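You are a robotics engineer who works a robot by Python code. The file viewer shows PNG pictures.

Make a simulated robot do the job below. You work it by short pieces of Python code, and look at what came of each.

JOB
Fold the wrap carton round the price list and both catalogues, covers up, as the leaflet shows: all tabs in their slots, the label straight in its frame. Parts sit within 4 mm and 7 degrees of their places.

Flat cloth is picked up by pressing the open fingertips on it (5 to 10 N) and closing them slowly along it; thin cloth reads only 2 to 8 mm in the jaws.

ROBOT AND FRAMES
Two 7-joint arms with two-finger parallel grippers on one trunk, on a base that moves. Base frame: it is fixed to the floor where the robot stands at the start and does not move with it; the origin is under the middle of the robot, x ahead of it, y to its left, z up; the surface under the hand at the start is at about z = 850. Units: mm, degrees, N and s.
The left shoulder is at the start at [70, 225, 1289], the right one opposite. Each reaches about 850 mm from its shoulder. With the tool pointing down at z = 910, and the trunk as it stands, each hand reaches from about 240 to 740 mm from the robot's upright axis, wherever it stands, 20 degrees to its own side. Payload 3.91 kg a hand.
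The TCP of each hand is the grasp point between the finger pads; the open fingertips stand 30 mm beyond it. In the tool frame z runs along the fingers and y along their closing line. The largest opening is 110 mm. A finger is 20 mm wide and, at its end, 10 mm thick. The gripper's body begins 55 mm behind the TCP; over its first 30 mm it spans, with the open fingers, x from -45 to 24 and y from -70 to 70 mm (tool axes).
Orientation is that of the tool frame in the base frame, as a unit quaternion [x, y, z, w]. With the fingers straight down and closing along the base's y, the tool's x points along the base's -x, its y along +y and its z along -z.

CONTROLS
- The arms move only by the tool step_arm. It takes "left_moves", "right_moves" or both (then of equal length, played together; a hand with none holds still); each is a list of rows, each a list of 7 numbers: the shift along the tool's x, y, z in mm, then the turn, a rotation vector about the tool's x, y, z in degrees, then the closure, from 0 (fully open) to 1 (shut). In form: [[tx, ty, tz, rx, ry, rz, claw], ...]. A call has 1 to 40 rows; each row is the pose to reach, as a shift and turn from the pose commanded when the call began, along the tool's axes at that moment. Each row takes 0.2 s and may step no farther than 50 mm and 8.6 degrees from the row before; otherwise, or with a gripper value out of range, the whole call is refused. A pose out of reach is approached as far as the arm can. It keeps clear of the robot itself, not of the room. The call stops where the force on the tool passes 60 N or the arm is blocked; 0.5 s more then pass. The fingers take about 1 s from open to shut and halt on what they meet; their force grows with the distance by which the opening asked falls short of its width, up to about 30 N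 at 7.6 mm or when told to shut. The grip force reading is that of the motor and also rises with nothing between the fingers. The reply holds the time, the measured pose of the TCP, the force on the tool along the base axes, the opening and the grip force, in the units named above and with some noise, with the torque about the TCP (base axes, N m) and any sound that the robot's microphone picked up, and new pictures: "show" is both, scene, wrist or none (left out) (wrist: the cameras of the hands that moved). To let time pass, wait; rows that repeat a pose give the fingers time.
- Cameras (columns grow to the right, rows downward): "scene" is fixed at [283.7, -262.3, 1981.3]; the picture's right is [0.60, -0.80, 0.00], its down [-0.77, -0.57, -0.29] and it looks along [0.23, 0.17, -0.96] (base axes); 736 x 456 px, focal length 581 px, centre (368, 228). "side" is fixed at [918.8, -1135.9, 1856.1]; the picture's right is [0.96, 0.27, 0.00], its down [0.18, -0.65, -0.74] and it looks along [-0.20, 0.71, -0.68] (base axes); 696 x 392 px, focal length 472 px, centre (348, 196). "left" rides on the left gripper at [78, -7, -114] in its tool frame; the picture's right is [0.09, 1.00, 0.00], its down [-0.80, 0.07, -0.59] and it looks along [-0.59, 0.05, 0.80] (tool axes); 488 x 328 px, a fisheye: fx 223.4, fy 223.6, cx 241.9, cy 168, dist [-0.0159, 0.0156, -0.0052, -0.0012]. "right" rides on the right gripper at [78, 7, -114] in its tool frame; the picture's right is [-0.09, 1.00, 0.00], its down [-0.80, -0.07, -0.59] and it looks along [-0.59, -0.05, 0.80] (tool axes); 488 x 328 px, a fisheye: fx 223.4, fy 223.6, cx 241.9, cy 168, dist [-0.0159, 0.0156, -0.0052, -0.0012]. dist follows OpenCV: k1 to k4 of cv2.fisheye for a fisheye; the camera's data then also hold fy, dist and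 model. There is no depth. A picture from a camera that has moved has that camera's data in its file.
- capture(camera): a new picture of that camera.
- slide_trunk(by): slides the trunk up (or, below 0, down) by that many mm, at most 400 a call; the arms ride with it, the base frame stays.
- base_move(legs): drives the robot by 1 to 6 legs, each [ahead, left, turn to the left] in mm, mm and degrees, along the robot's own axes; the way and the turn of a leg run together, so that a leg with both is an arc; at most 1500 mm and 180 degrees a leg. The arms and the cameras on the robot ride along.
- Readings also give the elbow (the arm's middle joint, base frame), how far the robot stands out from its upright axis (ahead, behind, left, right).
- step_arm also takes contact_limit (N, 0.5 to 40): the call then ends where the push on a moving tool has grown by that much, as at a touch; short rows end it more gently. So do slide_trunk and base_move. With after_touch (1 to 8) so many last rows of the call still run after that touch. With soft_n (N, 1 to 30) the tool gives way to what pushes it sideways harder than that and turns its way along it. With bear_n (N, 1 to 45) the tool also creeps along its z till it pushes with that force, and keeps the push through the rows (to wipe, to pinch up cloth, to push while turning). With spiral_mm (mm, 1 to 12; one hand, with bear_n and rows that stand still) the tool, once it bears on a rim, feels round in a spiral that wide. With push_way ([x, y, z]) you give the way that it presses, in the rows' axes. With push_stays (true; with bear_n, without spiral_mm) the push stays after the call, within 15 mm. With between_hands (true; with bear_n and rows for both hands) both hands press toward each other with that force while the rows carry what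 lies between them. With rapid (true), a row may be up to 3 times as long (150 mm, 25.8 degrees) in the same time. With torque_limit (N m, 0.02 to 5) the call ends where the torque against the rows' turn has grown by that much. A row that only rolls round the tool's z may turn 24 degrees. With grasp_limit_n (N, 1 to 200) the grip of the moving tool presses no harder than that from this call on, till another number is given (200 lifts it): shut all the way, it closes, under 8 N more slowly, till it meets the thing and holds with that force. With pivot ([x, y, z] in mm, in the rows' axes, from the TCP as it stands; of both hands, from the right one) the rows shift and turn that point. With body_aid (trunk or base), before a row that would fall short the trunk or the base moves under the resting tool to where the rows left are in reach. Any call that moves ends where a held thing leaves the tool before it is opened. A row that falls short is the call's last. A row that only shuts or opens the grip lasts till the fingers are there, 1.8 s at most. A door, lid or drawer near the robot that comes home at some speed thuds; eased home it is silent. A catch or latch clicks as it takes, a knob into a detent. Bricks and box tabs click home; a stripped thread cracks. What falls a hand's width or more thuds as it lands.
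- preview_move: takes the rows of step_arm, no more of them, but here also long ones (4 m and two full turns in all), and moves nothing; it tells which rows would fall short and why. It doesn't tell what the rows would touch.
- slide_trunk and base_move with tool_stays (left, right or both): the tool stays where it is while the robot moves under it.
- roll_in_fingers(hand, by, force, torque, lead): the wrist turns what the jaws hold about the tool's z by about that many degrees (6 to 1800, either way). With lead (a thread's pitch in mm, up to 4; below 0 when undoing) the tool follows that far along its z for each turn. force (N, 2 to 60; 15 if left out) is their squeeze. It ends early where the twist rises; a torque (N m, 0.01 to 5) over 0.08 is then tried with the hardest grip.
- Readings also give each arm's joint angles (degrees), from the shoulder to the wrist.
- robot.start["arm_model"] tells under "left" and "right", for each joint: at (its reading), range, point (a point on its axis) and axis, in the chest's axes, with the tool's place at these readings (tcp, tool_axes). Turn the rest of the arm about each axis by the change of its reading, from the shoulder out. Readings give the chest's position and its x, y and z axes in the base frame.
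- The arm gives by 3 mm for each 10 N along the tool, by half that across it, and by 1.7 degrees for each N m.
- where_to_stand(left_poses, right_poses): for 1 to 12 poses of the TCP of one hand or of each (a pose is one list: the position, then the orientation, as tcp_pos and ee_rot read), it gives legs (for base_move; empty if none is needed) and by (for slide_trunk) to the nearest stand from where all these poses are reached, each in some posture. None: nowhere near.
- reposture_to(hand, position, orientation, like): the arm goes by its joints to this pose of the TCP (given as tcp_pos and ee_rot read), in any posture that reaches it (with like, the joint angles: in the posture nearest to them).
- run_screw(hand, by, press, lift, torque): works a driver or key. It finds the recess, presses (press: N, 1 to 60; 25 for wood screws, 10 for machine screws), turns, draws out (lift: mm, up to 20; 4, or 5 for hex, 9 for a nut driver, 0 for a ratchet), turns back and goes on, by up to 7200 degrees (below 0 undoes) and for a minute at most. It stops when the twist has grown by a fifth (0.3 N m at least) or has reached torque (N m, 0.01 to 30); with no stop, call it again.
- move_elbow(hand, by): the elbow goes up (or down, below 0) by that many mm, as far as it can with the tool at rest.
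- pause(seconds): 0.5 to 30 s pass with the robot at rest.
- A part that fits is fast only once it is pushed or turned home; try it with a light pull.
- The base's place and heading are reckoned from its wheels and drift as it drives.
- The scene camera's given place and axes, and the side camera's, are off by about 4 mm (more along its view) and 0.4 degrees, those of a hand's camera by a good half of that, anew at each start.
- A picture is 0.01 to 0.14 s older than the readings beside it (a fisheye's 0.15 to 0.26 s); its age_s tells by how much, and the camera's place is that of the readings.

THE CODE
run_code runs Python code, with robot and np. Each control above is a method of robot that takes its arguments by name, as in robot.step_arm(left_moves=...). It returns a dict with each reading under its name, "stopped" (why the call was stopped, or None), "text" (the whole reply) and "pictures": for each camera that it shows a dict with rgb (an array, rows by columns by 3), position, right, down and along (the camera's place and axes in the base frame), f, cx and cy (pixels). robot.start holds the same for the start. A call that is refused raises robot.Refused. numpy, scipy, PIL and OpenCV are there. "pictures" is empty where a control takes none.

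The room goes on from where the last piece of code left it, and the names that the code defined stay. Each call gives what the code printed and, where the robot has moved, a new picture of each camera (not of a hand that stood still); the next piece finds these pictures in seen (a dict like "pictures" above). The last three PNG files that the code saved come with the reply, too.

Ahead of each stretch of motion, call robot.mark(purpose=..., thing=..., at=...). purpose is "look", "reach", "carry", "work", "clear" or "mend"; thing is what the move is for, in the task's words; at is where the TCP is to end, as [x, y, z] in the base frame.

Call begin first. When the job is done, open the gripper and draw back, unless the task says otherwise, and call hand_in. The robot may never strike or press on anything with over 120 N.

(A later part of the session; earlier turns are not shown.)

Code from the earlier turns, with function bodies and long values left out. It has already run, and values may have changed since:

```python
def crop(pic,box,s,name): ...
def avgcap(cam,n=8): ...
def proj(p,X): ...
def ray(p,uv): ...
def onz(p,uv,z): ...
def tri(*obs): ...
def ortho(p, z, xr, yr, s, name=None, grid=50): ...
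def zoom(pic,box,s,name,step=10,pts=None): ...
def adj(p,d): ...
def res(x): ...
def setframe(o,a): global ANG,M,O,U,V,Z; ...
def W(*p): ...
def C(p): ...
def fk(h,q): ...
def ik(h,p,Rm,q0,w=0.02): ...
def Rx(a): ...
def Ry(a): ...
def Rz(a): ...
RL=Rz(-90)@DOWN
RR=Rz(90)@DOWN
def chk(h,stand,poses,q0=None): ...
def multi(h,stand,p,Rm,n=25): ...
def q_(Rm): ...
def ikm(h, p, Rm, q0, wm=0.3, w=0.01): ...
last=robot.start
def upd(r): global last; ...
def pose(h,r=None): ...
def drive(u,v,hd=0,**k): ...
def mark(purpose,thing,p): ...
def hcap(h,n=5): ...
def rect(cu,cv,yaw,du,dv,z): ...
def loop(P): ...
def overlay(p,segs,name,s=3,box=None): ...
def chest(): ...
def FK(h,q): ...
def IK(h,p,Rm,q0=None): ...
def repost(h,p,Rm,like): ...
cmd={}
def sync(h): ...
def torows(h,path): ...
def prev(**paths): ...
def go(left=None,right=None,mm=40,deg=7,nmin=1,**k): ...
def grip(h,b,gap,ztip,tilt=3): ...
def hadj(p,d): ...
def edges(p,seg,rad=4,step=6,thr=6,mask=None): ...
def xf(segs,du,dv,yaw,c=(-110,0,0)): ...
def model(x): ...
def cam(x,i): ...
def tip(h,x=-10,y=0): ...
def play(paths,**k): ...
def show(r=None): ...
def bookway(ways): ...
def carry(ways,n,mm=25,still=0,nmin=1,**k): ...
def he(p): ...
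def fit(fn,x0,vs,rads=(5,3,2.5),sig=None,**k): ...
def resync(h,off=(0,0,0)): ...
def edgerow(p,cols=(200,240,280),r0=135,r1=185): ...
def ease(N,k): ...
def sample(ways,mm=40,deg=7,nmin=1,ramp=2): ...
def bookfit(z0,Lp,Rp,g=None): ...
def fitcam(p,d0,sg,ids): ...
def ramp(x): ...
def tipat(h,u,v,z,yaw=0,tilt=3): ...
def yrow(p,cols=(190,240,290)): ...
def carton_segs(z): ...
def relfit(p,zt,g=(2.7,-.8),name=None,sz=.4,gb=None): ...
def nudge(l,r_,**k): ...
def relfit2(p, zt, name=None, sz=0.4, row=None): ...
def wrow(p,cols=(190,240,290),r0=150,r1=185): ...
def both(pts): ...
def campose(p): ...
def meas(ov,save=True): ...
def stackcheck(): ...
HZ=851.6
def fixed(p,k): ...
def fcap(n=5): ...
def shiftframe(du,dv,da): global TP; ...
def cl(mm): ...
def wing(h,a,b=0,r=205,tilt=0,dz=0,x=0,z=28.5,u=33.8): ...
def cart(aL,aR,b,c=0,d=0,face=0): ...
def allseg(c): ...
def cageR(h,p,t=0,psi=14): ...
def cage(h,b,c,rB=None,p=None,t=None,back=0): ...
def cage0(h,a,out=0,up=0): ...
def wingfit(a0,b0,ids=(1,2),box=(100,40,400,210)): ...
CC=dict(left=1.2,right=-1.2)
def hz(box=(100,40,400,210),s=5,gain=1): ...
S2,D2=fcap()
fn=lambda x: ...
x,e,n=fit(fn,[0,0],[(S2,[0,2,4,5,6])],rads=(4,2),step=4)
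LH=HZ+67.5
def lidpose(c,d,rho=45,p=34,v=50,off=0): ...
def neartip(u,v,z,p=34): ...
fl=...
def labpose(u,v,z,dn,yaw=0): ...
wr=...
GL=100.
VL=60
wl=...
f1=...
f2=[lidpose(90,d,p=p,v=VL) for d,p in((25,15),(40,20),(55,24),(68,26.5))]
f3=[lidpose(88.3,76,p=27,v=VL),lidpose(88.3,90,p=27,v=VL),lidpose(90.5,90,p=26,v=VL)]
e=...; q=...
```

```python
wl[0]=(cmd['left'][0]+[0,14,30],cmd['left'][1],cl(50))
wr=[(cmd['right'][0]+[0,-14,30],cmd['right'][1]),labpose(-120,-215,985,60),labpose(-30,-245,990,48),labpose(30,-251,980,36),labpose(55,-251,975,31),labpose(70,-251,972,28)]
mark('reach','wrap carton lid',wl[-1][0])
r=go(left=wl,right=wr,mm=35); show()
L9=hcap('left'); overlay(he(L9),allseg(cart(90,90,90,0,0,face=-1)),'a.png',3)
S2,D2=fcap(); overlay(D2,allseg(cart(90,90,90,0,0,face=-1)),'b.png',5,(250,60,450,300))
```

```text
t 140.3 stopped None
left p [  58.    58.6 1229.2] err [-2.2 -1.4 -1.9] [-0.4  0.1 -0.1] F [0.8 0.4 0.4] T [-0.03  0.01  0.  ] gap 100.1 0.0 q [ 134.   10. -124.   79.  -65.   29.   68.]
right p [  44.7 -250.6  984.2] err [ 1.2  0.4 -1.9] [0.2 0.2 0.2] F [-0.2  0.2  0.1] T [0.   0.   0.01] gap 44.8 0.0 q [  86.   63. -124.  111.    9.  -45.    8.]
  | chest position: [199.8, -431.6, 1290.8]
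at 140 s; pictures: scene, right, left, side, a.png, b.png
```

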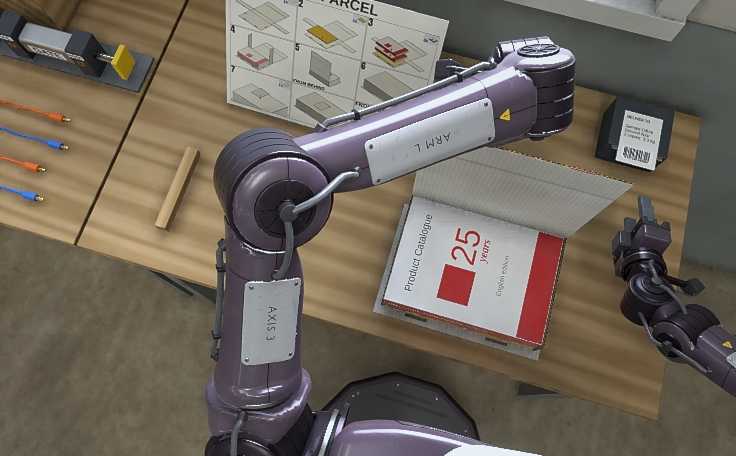

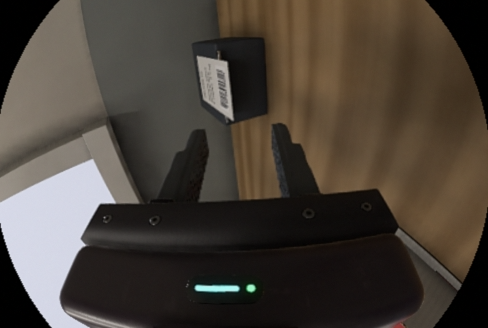

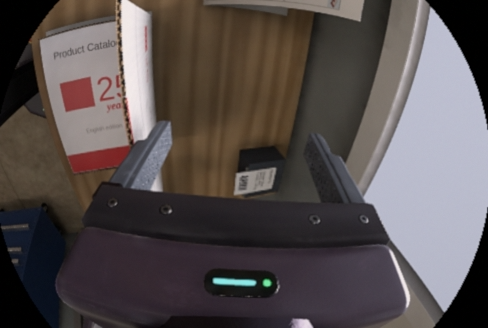

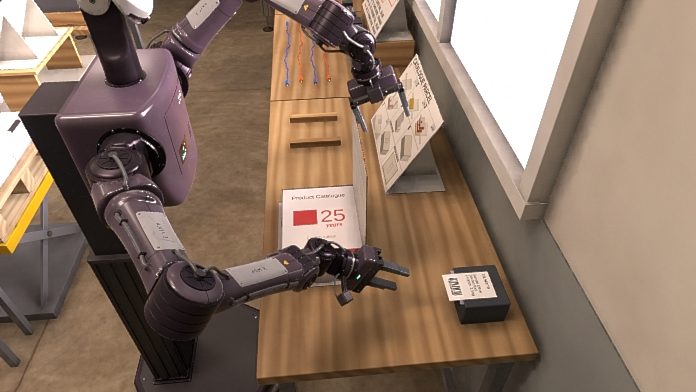

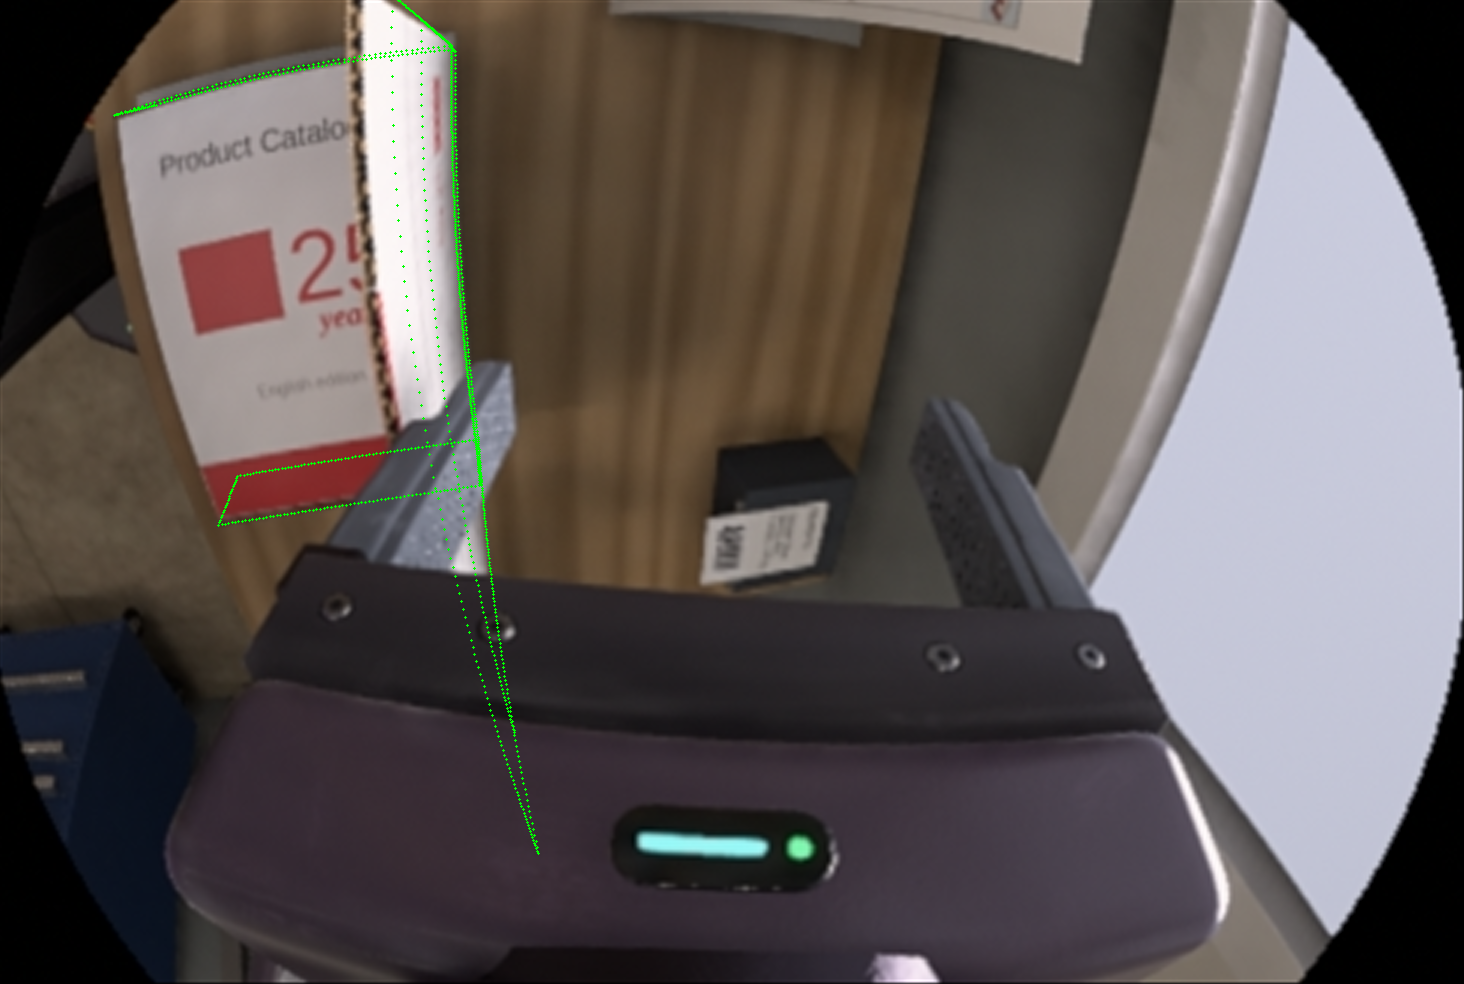

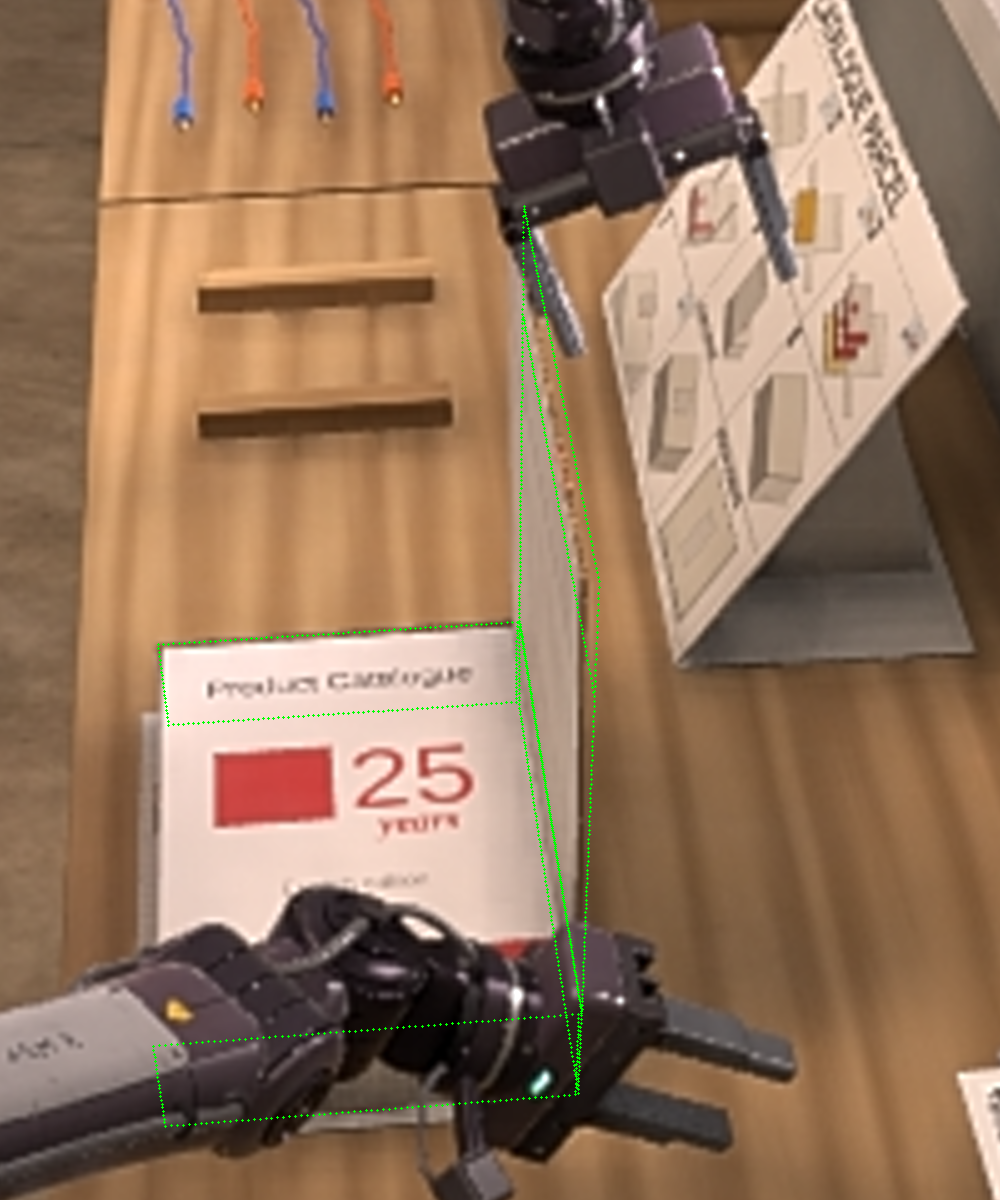

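```python
RW=hcap('right')
mark('work','wrap carton lid',f1[-1][0])
r=go(left=f1,mm=22); show()
def lidlook(c,d):
    p=hcap('left'); cm=cart(90,90,90,c,d,face=-1); overlay(he(p),cm['lid']+cm['flap'],'a.png',4,(60,0,440,210))
    S2,D2=fcap(); overlay(S2,cm['lid']+cm['flap'],'b.png',5,(330,180,600,400)); overlay(D2,cm['lid']+cm['flap'],'c.png',7,(240,160,400,310))
lidlook(88,10.5)
```

```text
t 145.6 stopped None
left p [-218.9   59.2  961.6] err [-2.5 -0.8 -0.1] [-0.   0.2 -0.3] F [-0.9  1.1 -0.1] T [ 0.05  0.04 -0.06] gap 100.2 0.0 q [ 113.   12. -126.  130.  -56.  -10.  111.]
right p [  44.9 -250.8  984.3] err [ 1.4  0.2 -1.8] [0.2 0.2 0.2] F [ 0.5  0.  -0.2] T [ 0.04 -0.01  0.02] gap 44.8 0.0 q [  86.   63. -124.  111.    9.  -45.    8.]
  | chest position: [199.4, -431.1, 1291.5]
at 146 s; pictures: scene, left, side, a.png, b.png, c.png
```

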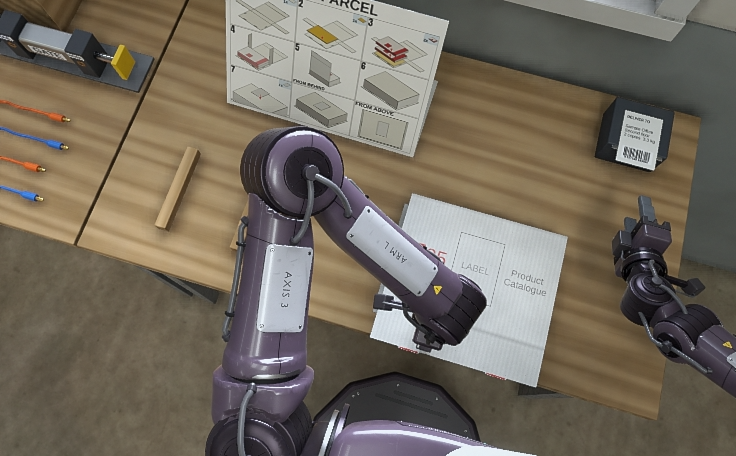

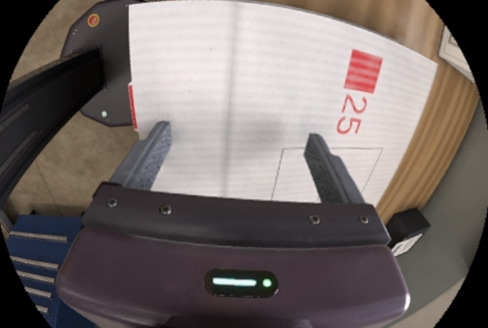

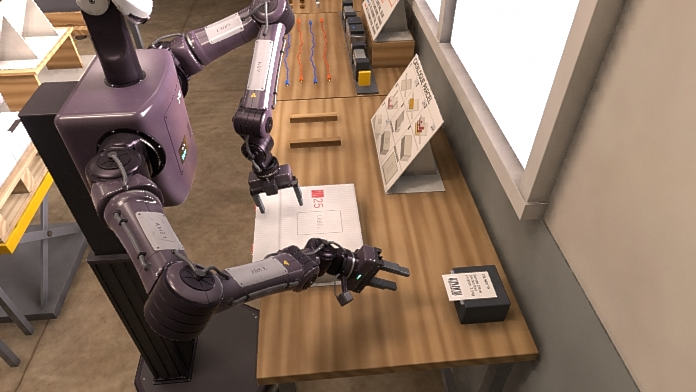

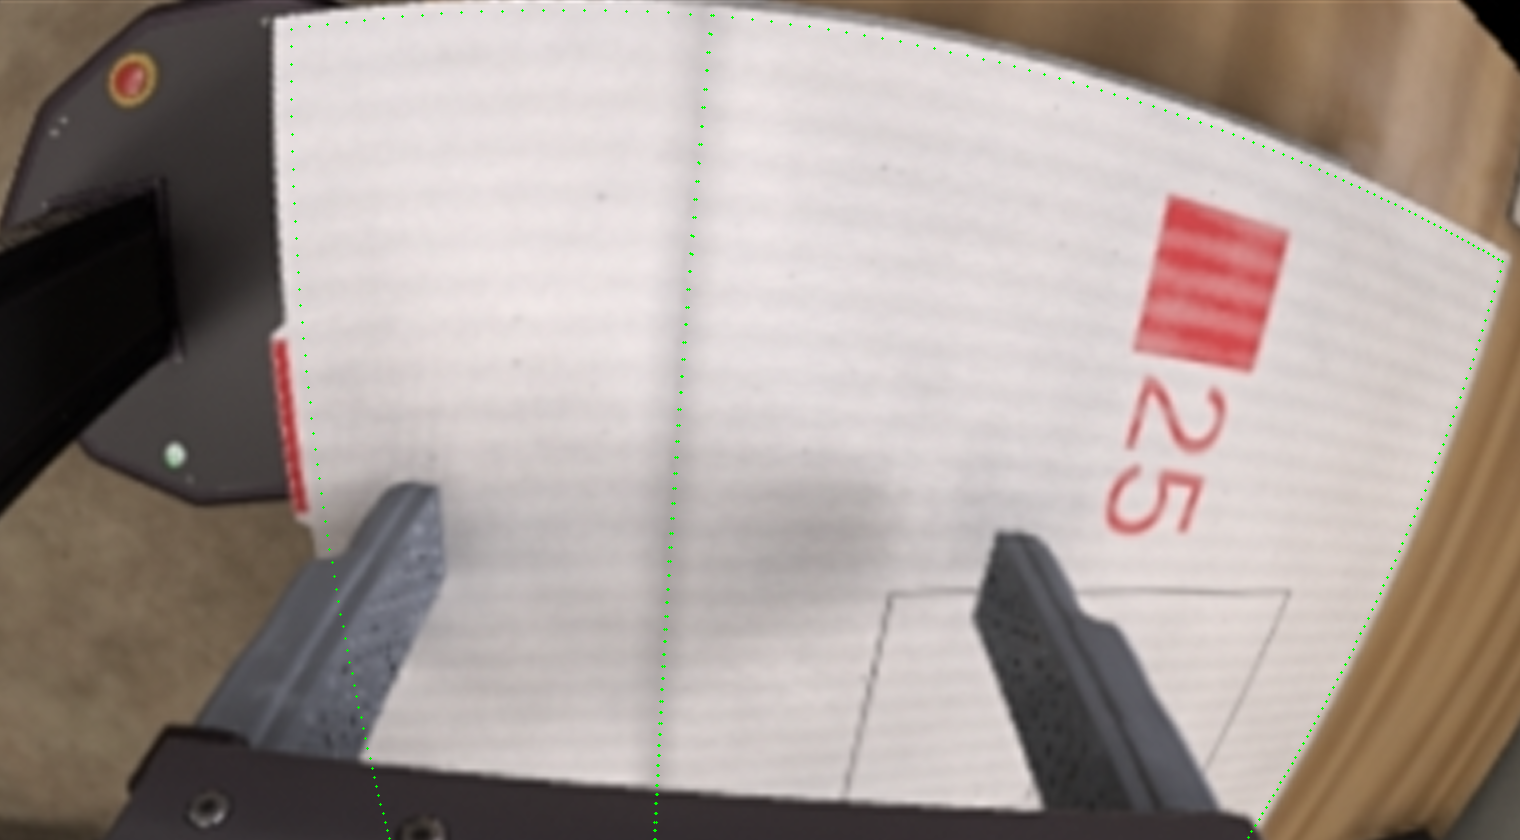

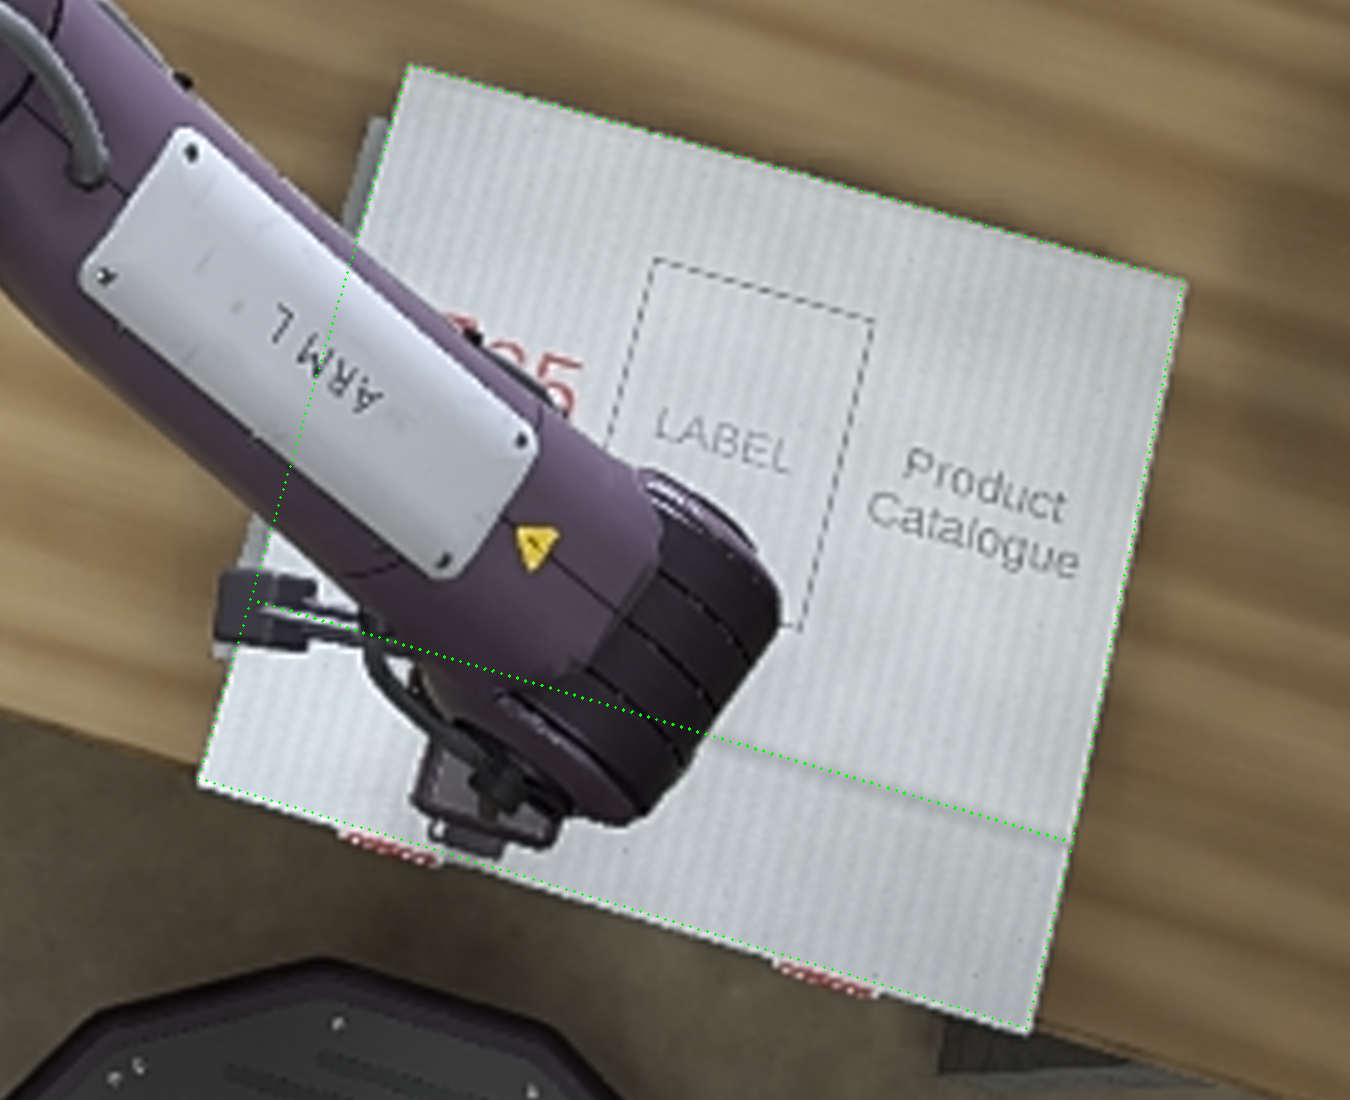

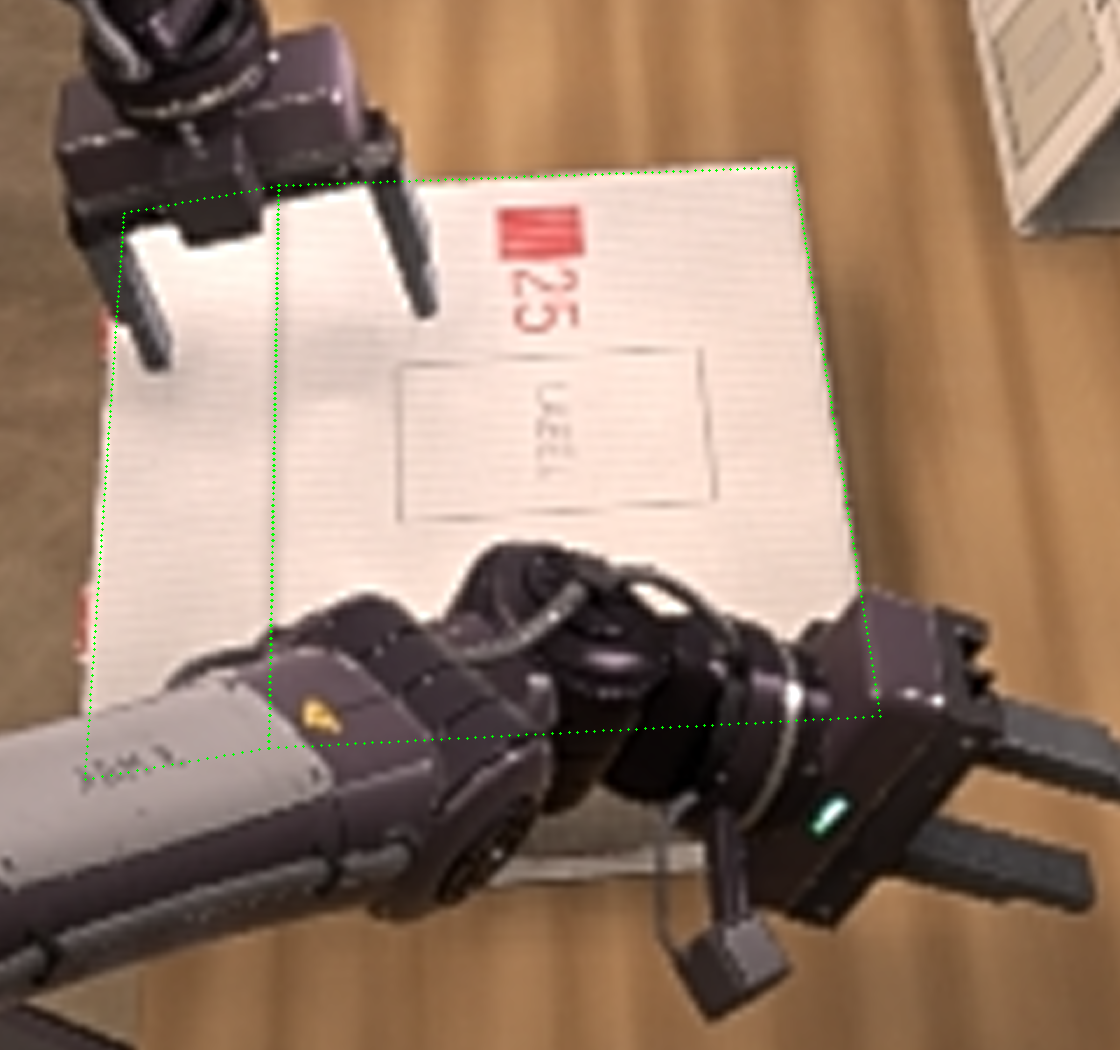

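```python
mark('work','wrap carton front flap',f3[-1][0])
r=go(left=f2,mm=7,deg=4); show(); lidlook(90,68)
```

```text
t 147.6 stopped None
left p [-208.3   57.8  933.8] err [-2.8 -2.2  3.2] [-0.1  1.1 -0.4] F [-5.  -0.2  8.9] T [0.02 0.53 0.  ] gap 100.2 0.2 q [ 108.    2. -130.  129.  -61.  -31.  122.]
right p [  44.3 -250.7  984.5] err [ 0.8  0.3 -1.6] [0.2 0.  0.1] F [ 0.4 -0.9 -0.1] T [-0.02 -0.02  0.04] gap 44.8 0.1 q [  86.   63. -124.  110.    9.  -45.    8.]
  | chest position: [197.0, -430.6, 1290.7]
at 148 s; pictures: scene, left, side, a.png, b.png, c.png
```

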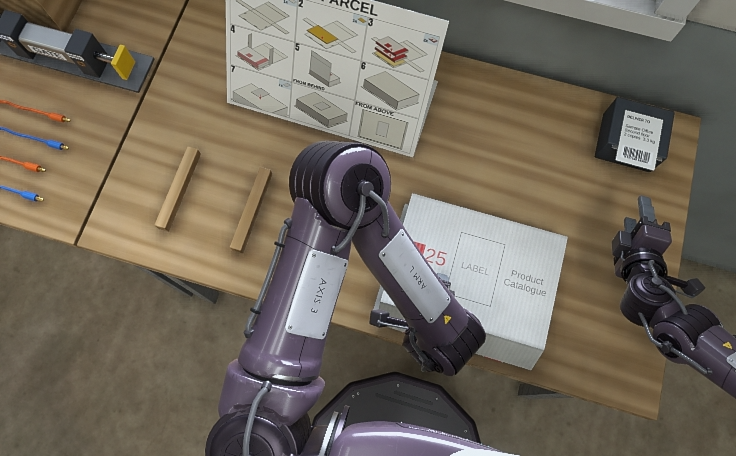

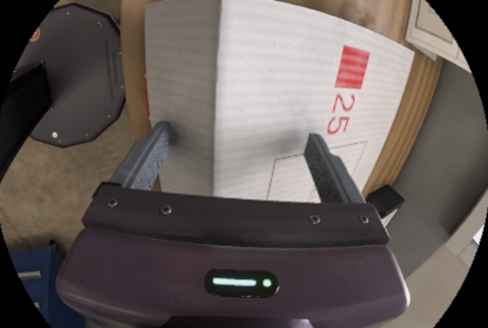

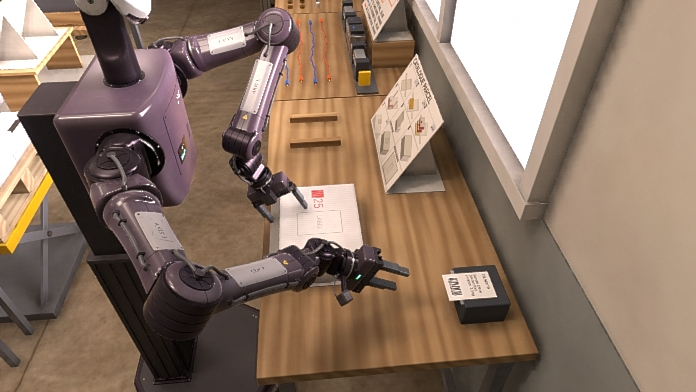

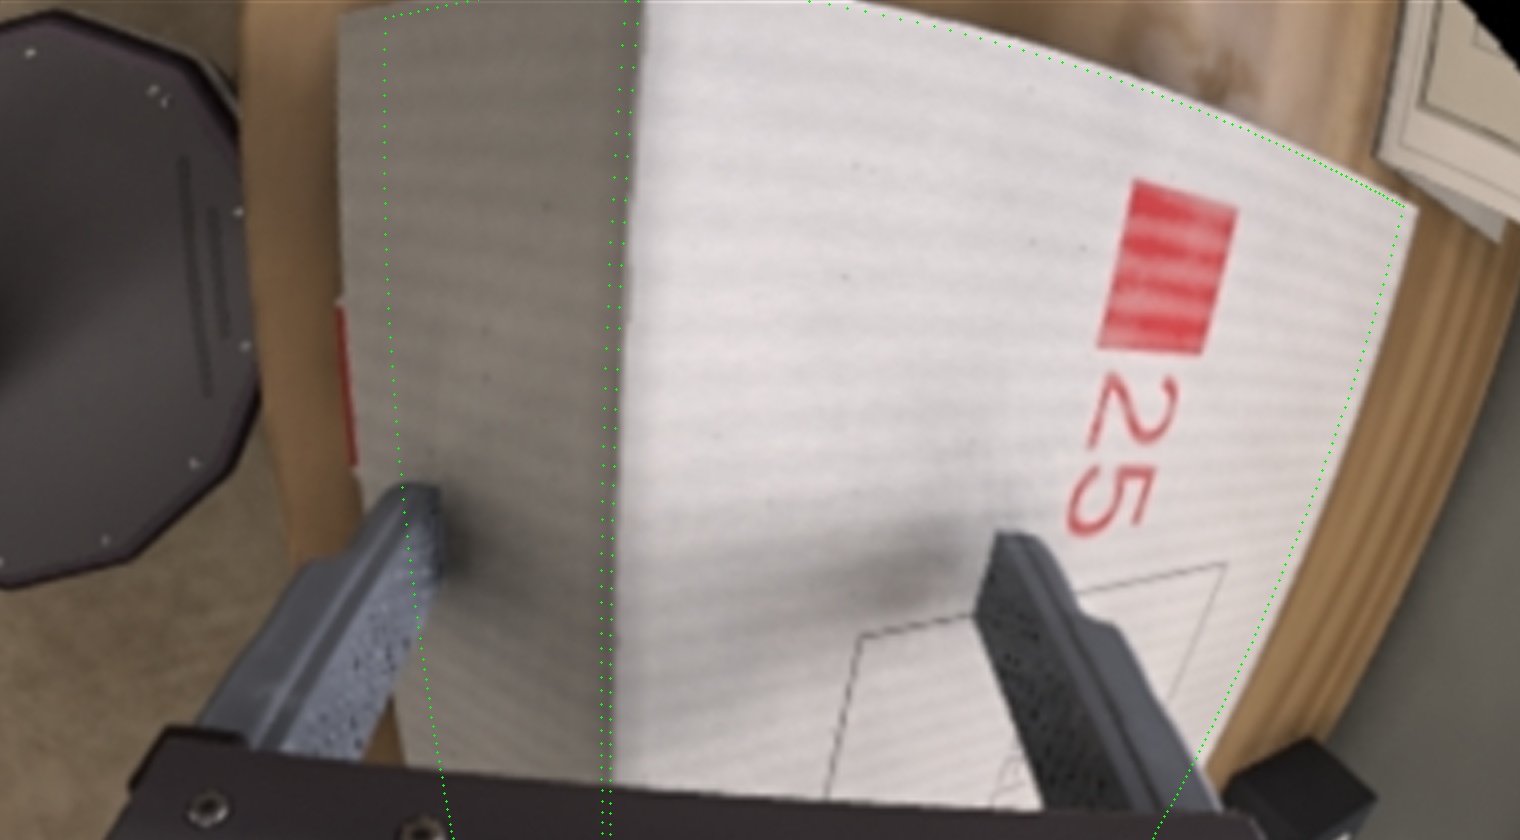

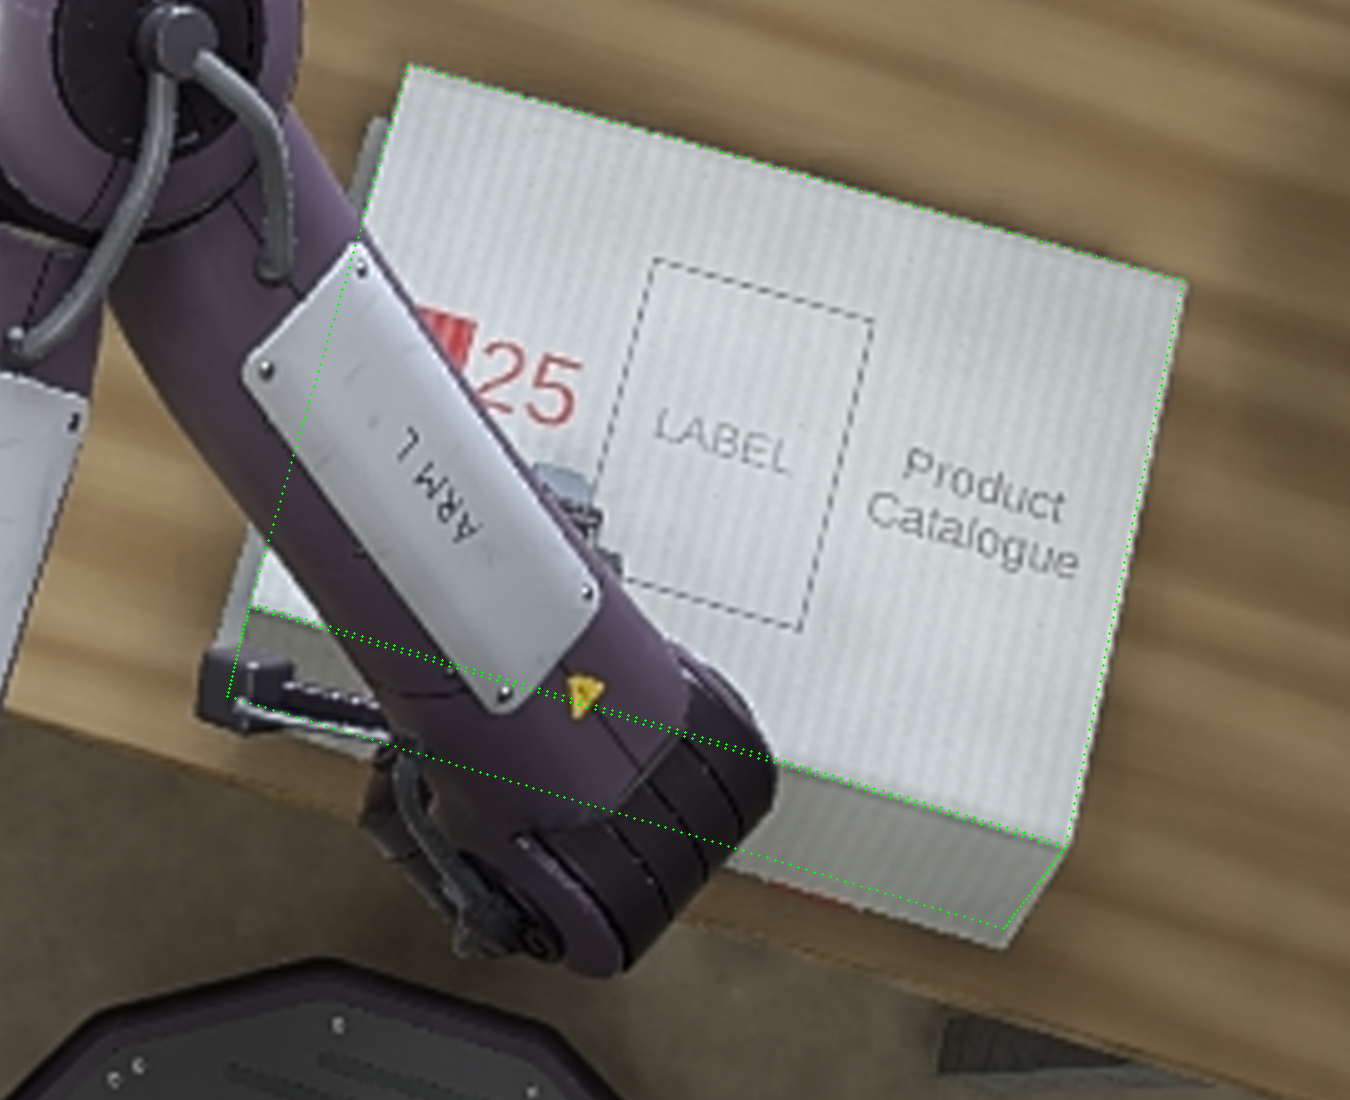

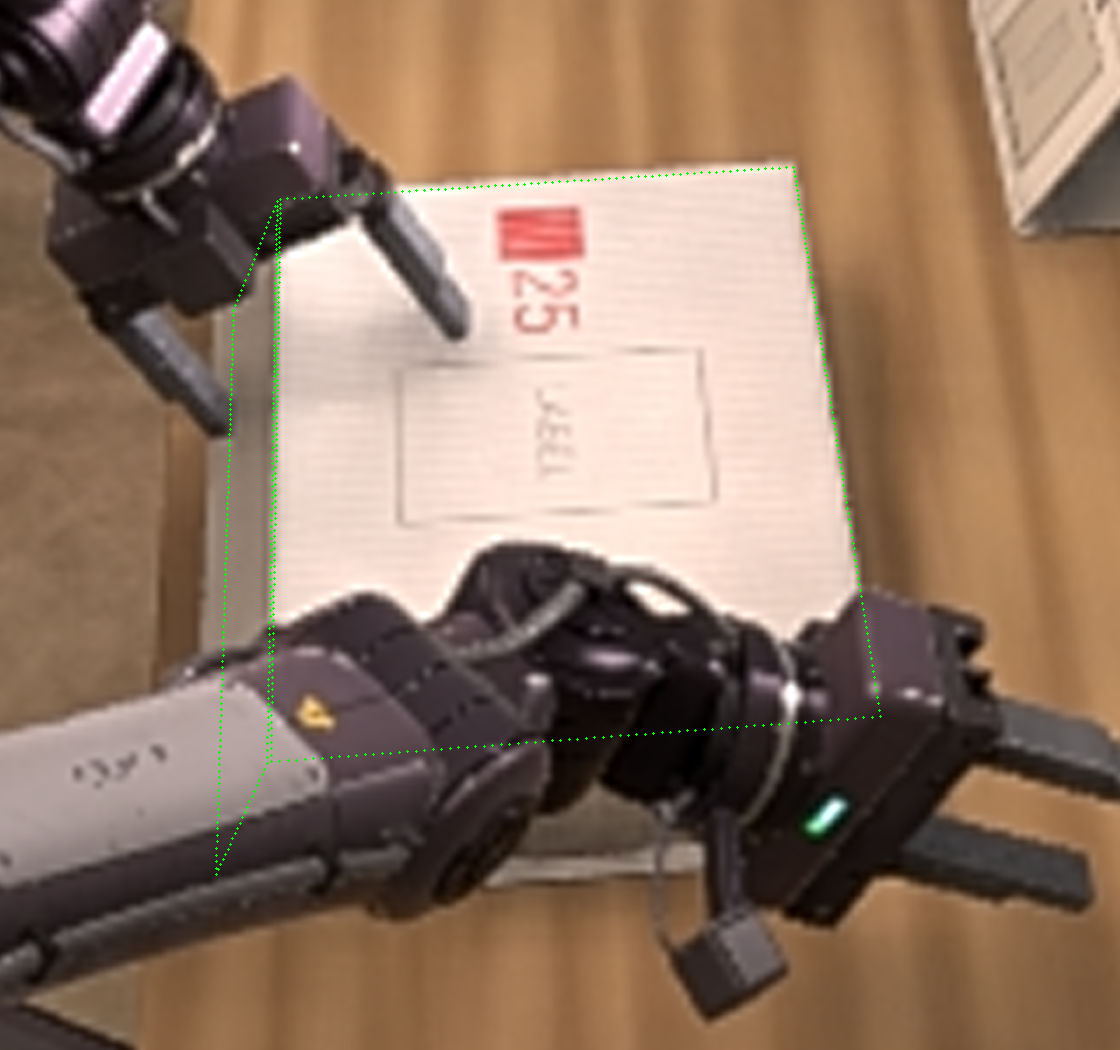

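```python
def lidfit(c0,d0,save=True):
    S2,D2=fcap(); p=hcap('left'); c=he(p)
    fn=lambda x:(lambda m:m['lid']+m['flap'])(cart(90,90,90,x[0],x[1],face=-1))
    x,e,n=fit(fn,[c0,d0],[(S2,[0,2,4,5]),(D2,[2,5])],rads=(3,2),step=4,sig=[2,5]); print('fixed cams',x,e,n)
    fn2=lambda y:[(a+y[2:5],b+y[2:5]) for a,b in fn(y)]
    y,e,n=fit(fn2,[x[0],x[1],0,0,0],[(c,[1,2,3,5,6])],rads=(6,3,2),step=3,sig=[1,5,1.5,1.5,1]); print('hand cam',y,e,n)
    P,Rm=pose('left'); t=P+Rm@[0,-50,30]; H=np.array([-220*np.sin(np.radians(y[0])),LH+220*np.cos(np.radians(y[0]))]); w=t[[0,2]]-H
    print('near tip',t,'rho',np.linalg.norm(w),'ang',np.degrees(np.arctan2(-w[1],-w[0])),'far tip',P+Rm@[0,50,30])
    if save:
        overlay(c,fn2(y),'a.png',4,(60,0,440,210)); zoom(S2,(440,300,570,390),10,'b.png',step=0); overlay(D2,fn(x),'c.png',7,(240,160,400,310))
    return y
y=lidfit(89.5,57)
```

```text
fixed cams [88.7 60.9] 0.3257617700235189 243
hand cam [90.7 58.4  0.1  1.2  4.5] 0.08179524255215975 198
near tip [-240.6   57.9  885.2] rho 37.427887662628635 ang 56.58342039866147 far tip [-150.3   57.4  928.2]
at 148 s; pictures: a.png, b.png, c.png
```

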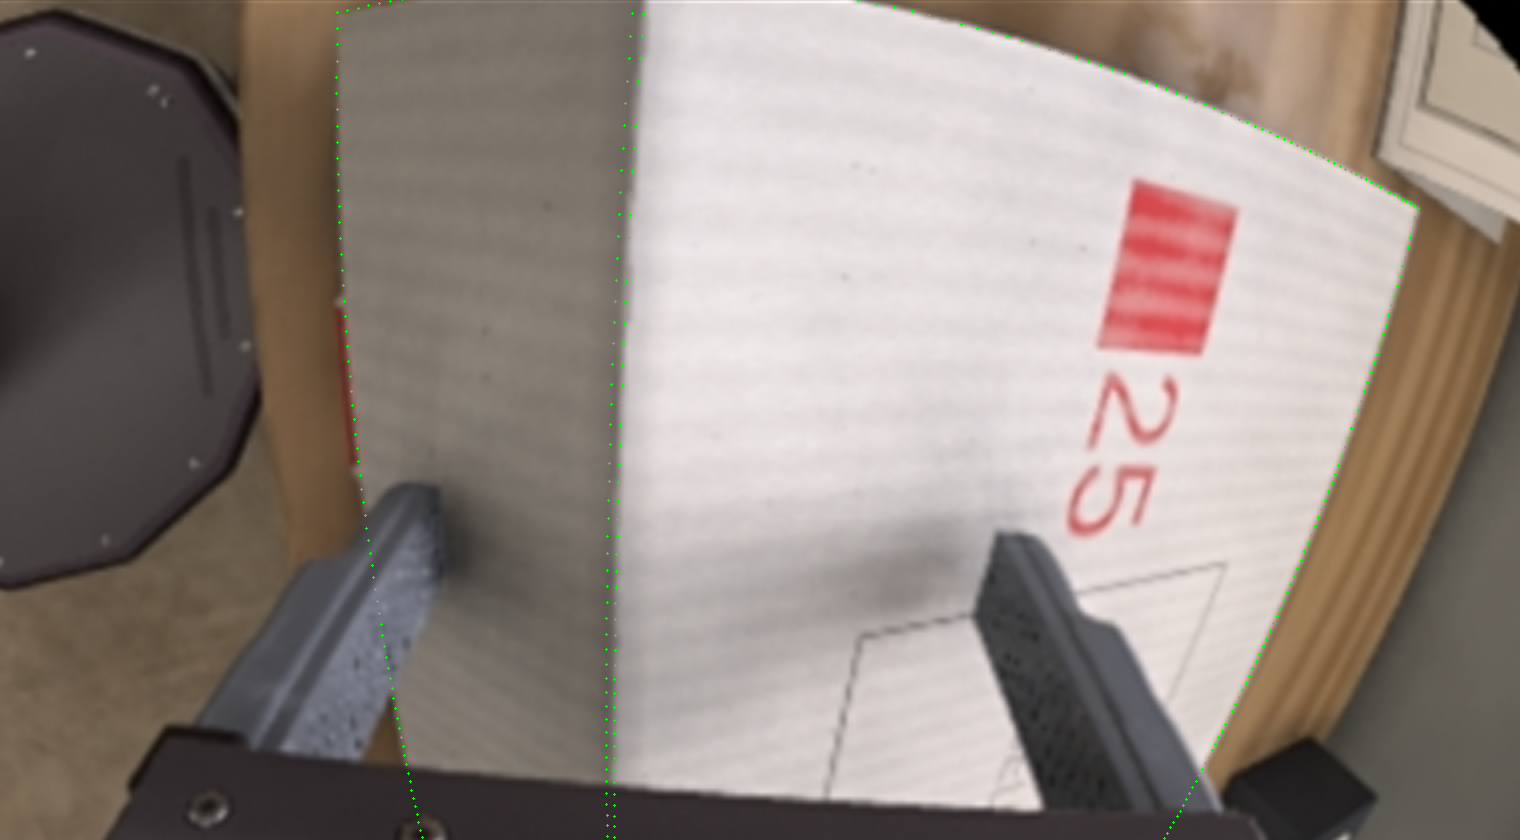

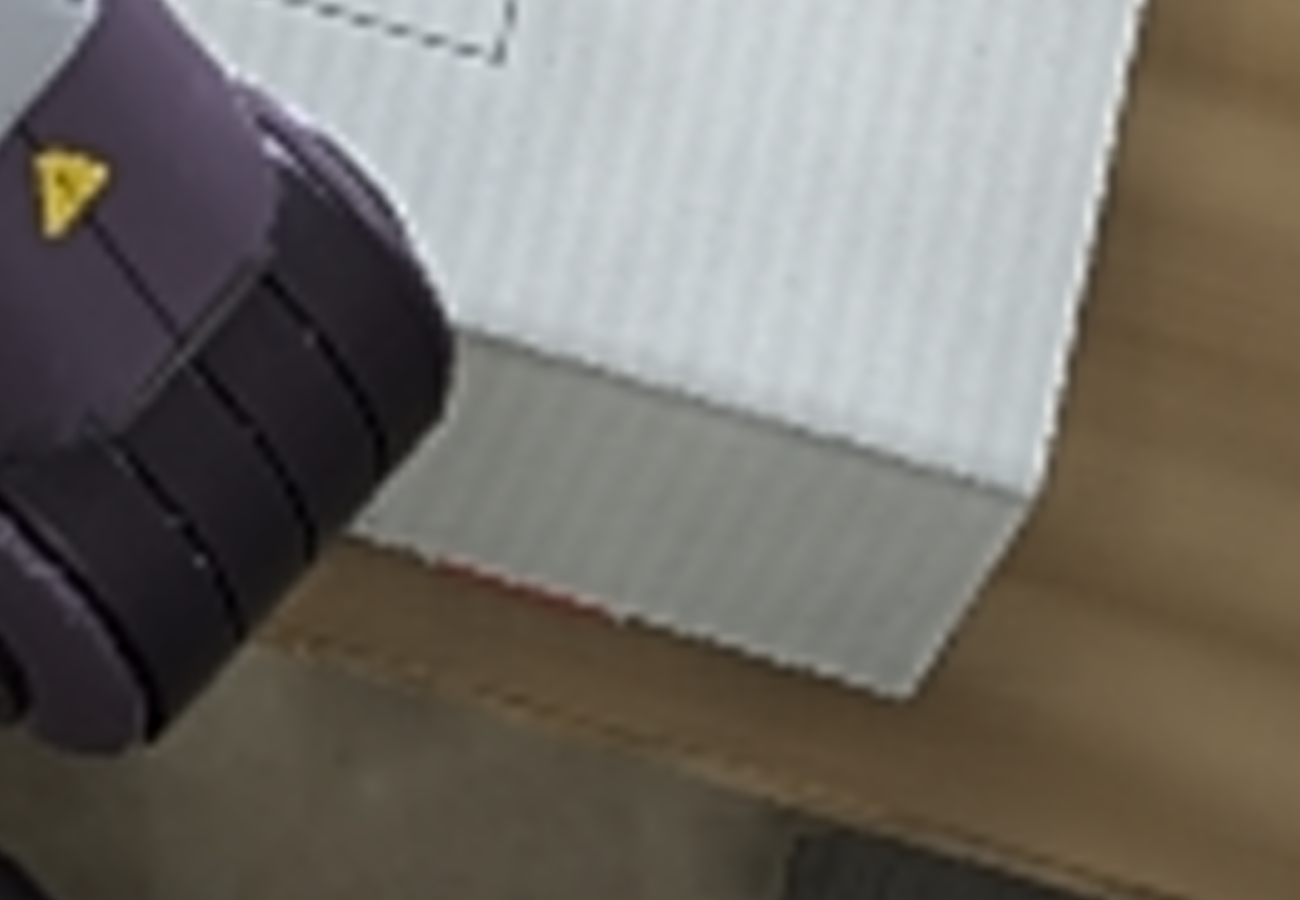

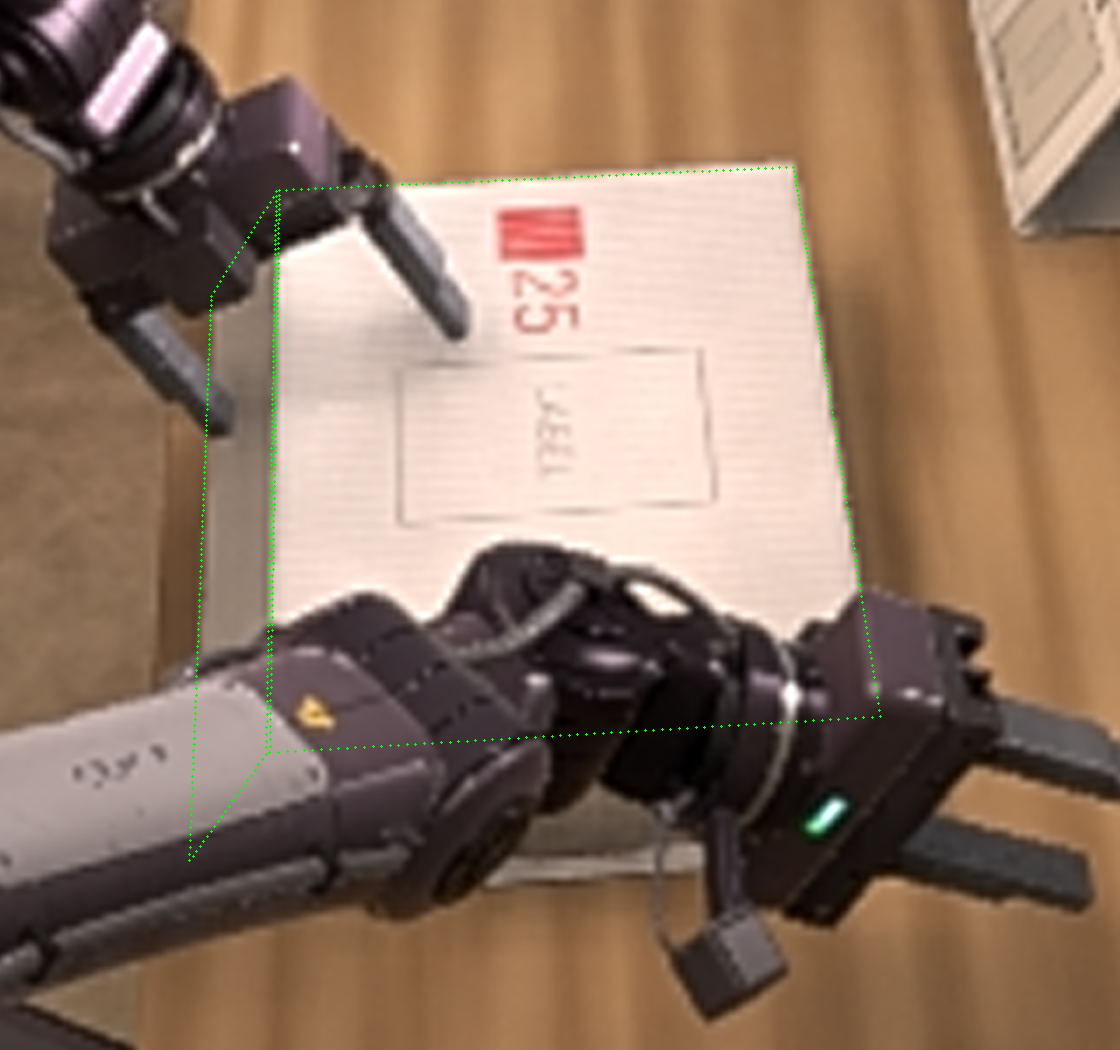

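```python
def padtip(u,z,p=26.5,v=None):
    Rm=Ry(-p)@RL; return np.array([u,VL if v is None else v,z])-Rm@[0,-50,30],Rm
print(cmd['left'][0]+cmd['left'][1]@[0,-50,30])
r=go(left=[padtip(-232.5,882),padtip(-228.5,885.5)],mm=3.5); show(); y=lidfit(89.3,73)
```

```text
[-236.8   60.   881.4]
t 149.0 stopped None
left p [-201.4   59.7  934.1] err [-4.3 -0.3 -0.6] [-0.2  1.2 -0.4] F [-10.1  -1.3  -0.4] T [-0.01  0.42  0.08] gap 101.4 4.1 q [ 108.    2. -131.  128.  -59.  -31.  120.]
right p [  44.2 -250.9  984.7] err [ 0.7  0.1 -1.4] [0.2 0.  0.1] F [ 0.6 -0.5 -0.2] T [-0.01  0.   -0.04] gap 44.8 0.0 q [  86.   63. -124.  110.    9.  -45.    8.]
  | chest position: [198.0, -431.3, 1291.8]
fixed cams [87.7 71.9] 0.34951527891662804 249
hand cam [90.4 69.2  0.2  2.5  4.5] 0.07215467875830546 199
near tip [-233.8   59.7  885.6] rho 34.95841220314864 ang 66.79100183962534 far tip [-143.4   59.3  928.4]
at 149 s; pictures: scene, left, side, a.png, b.png, c.png
```

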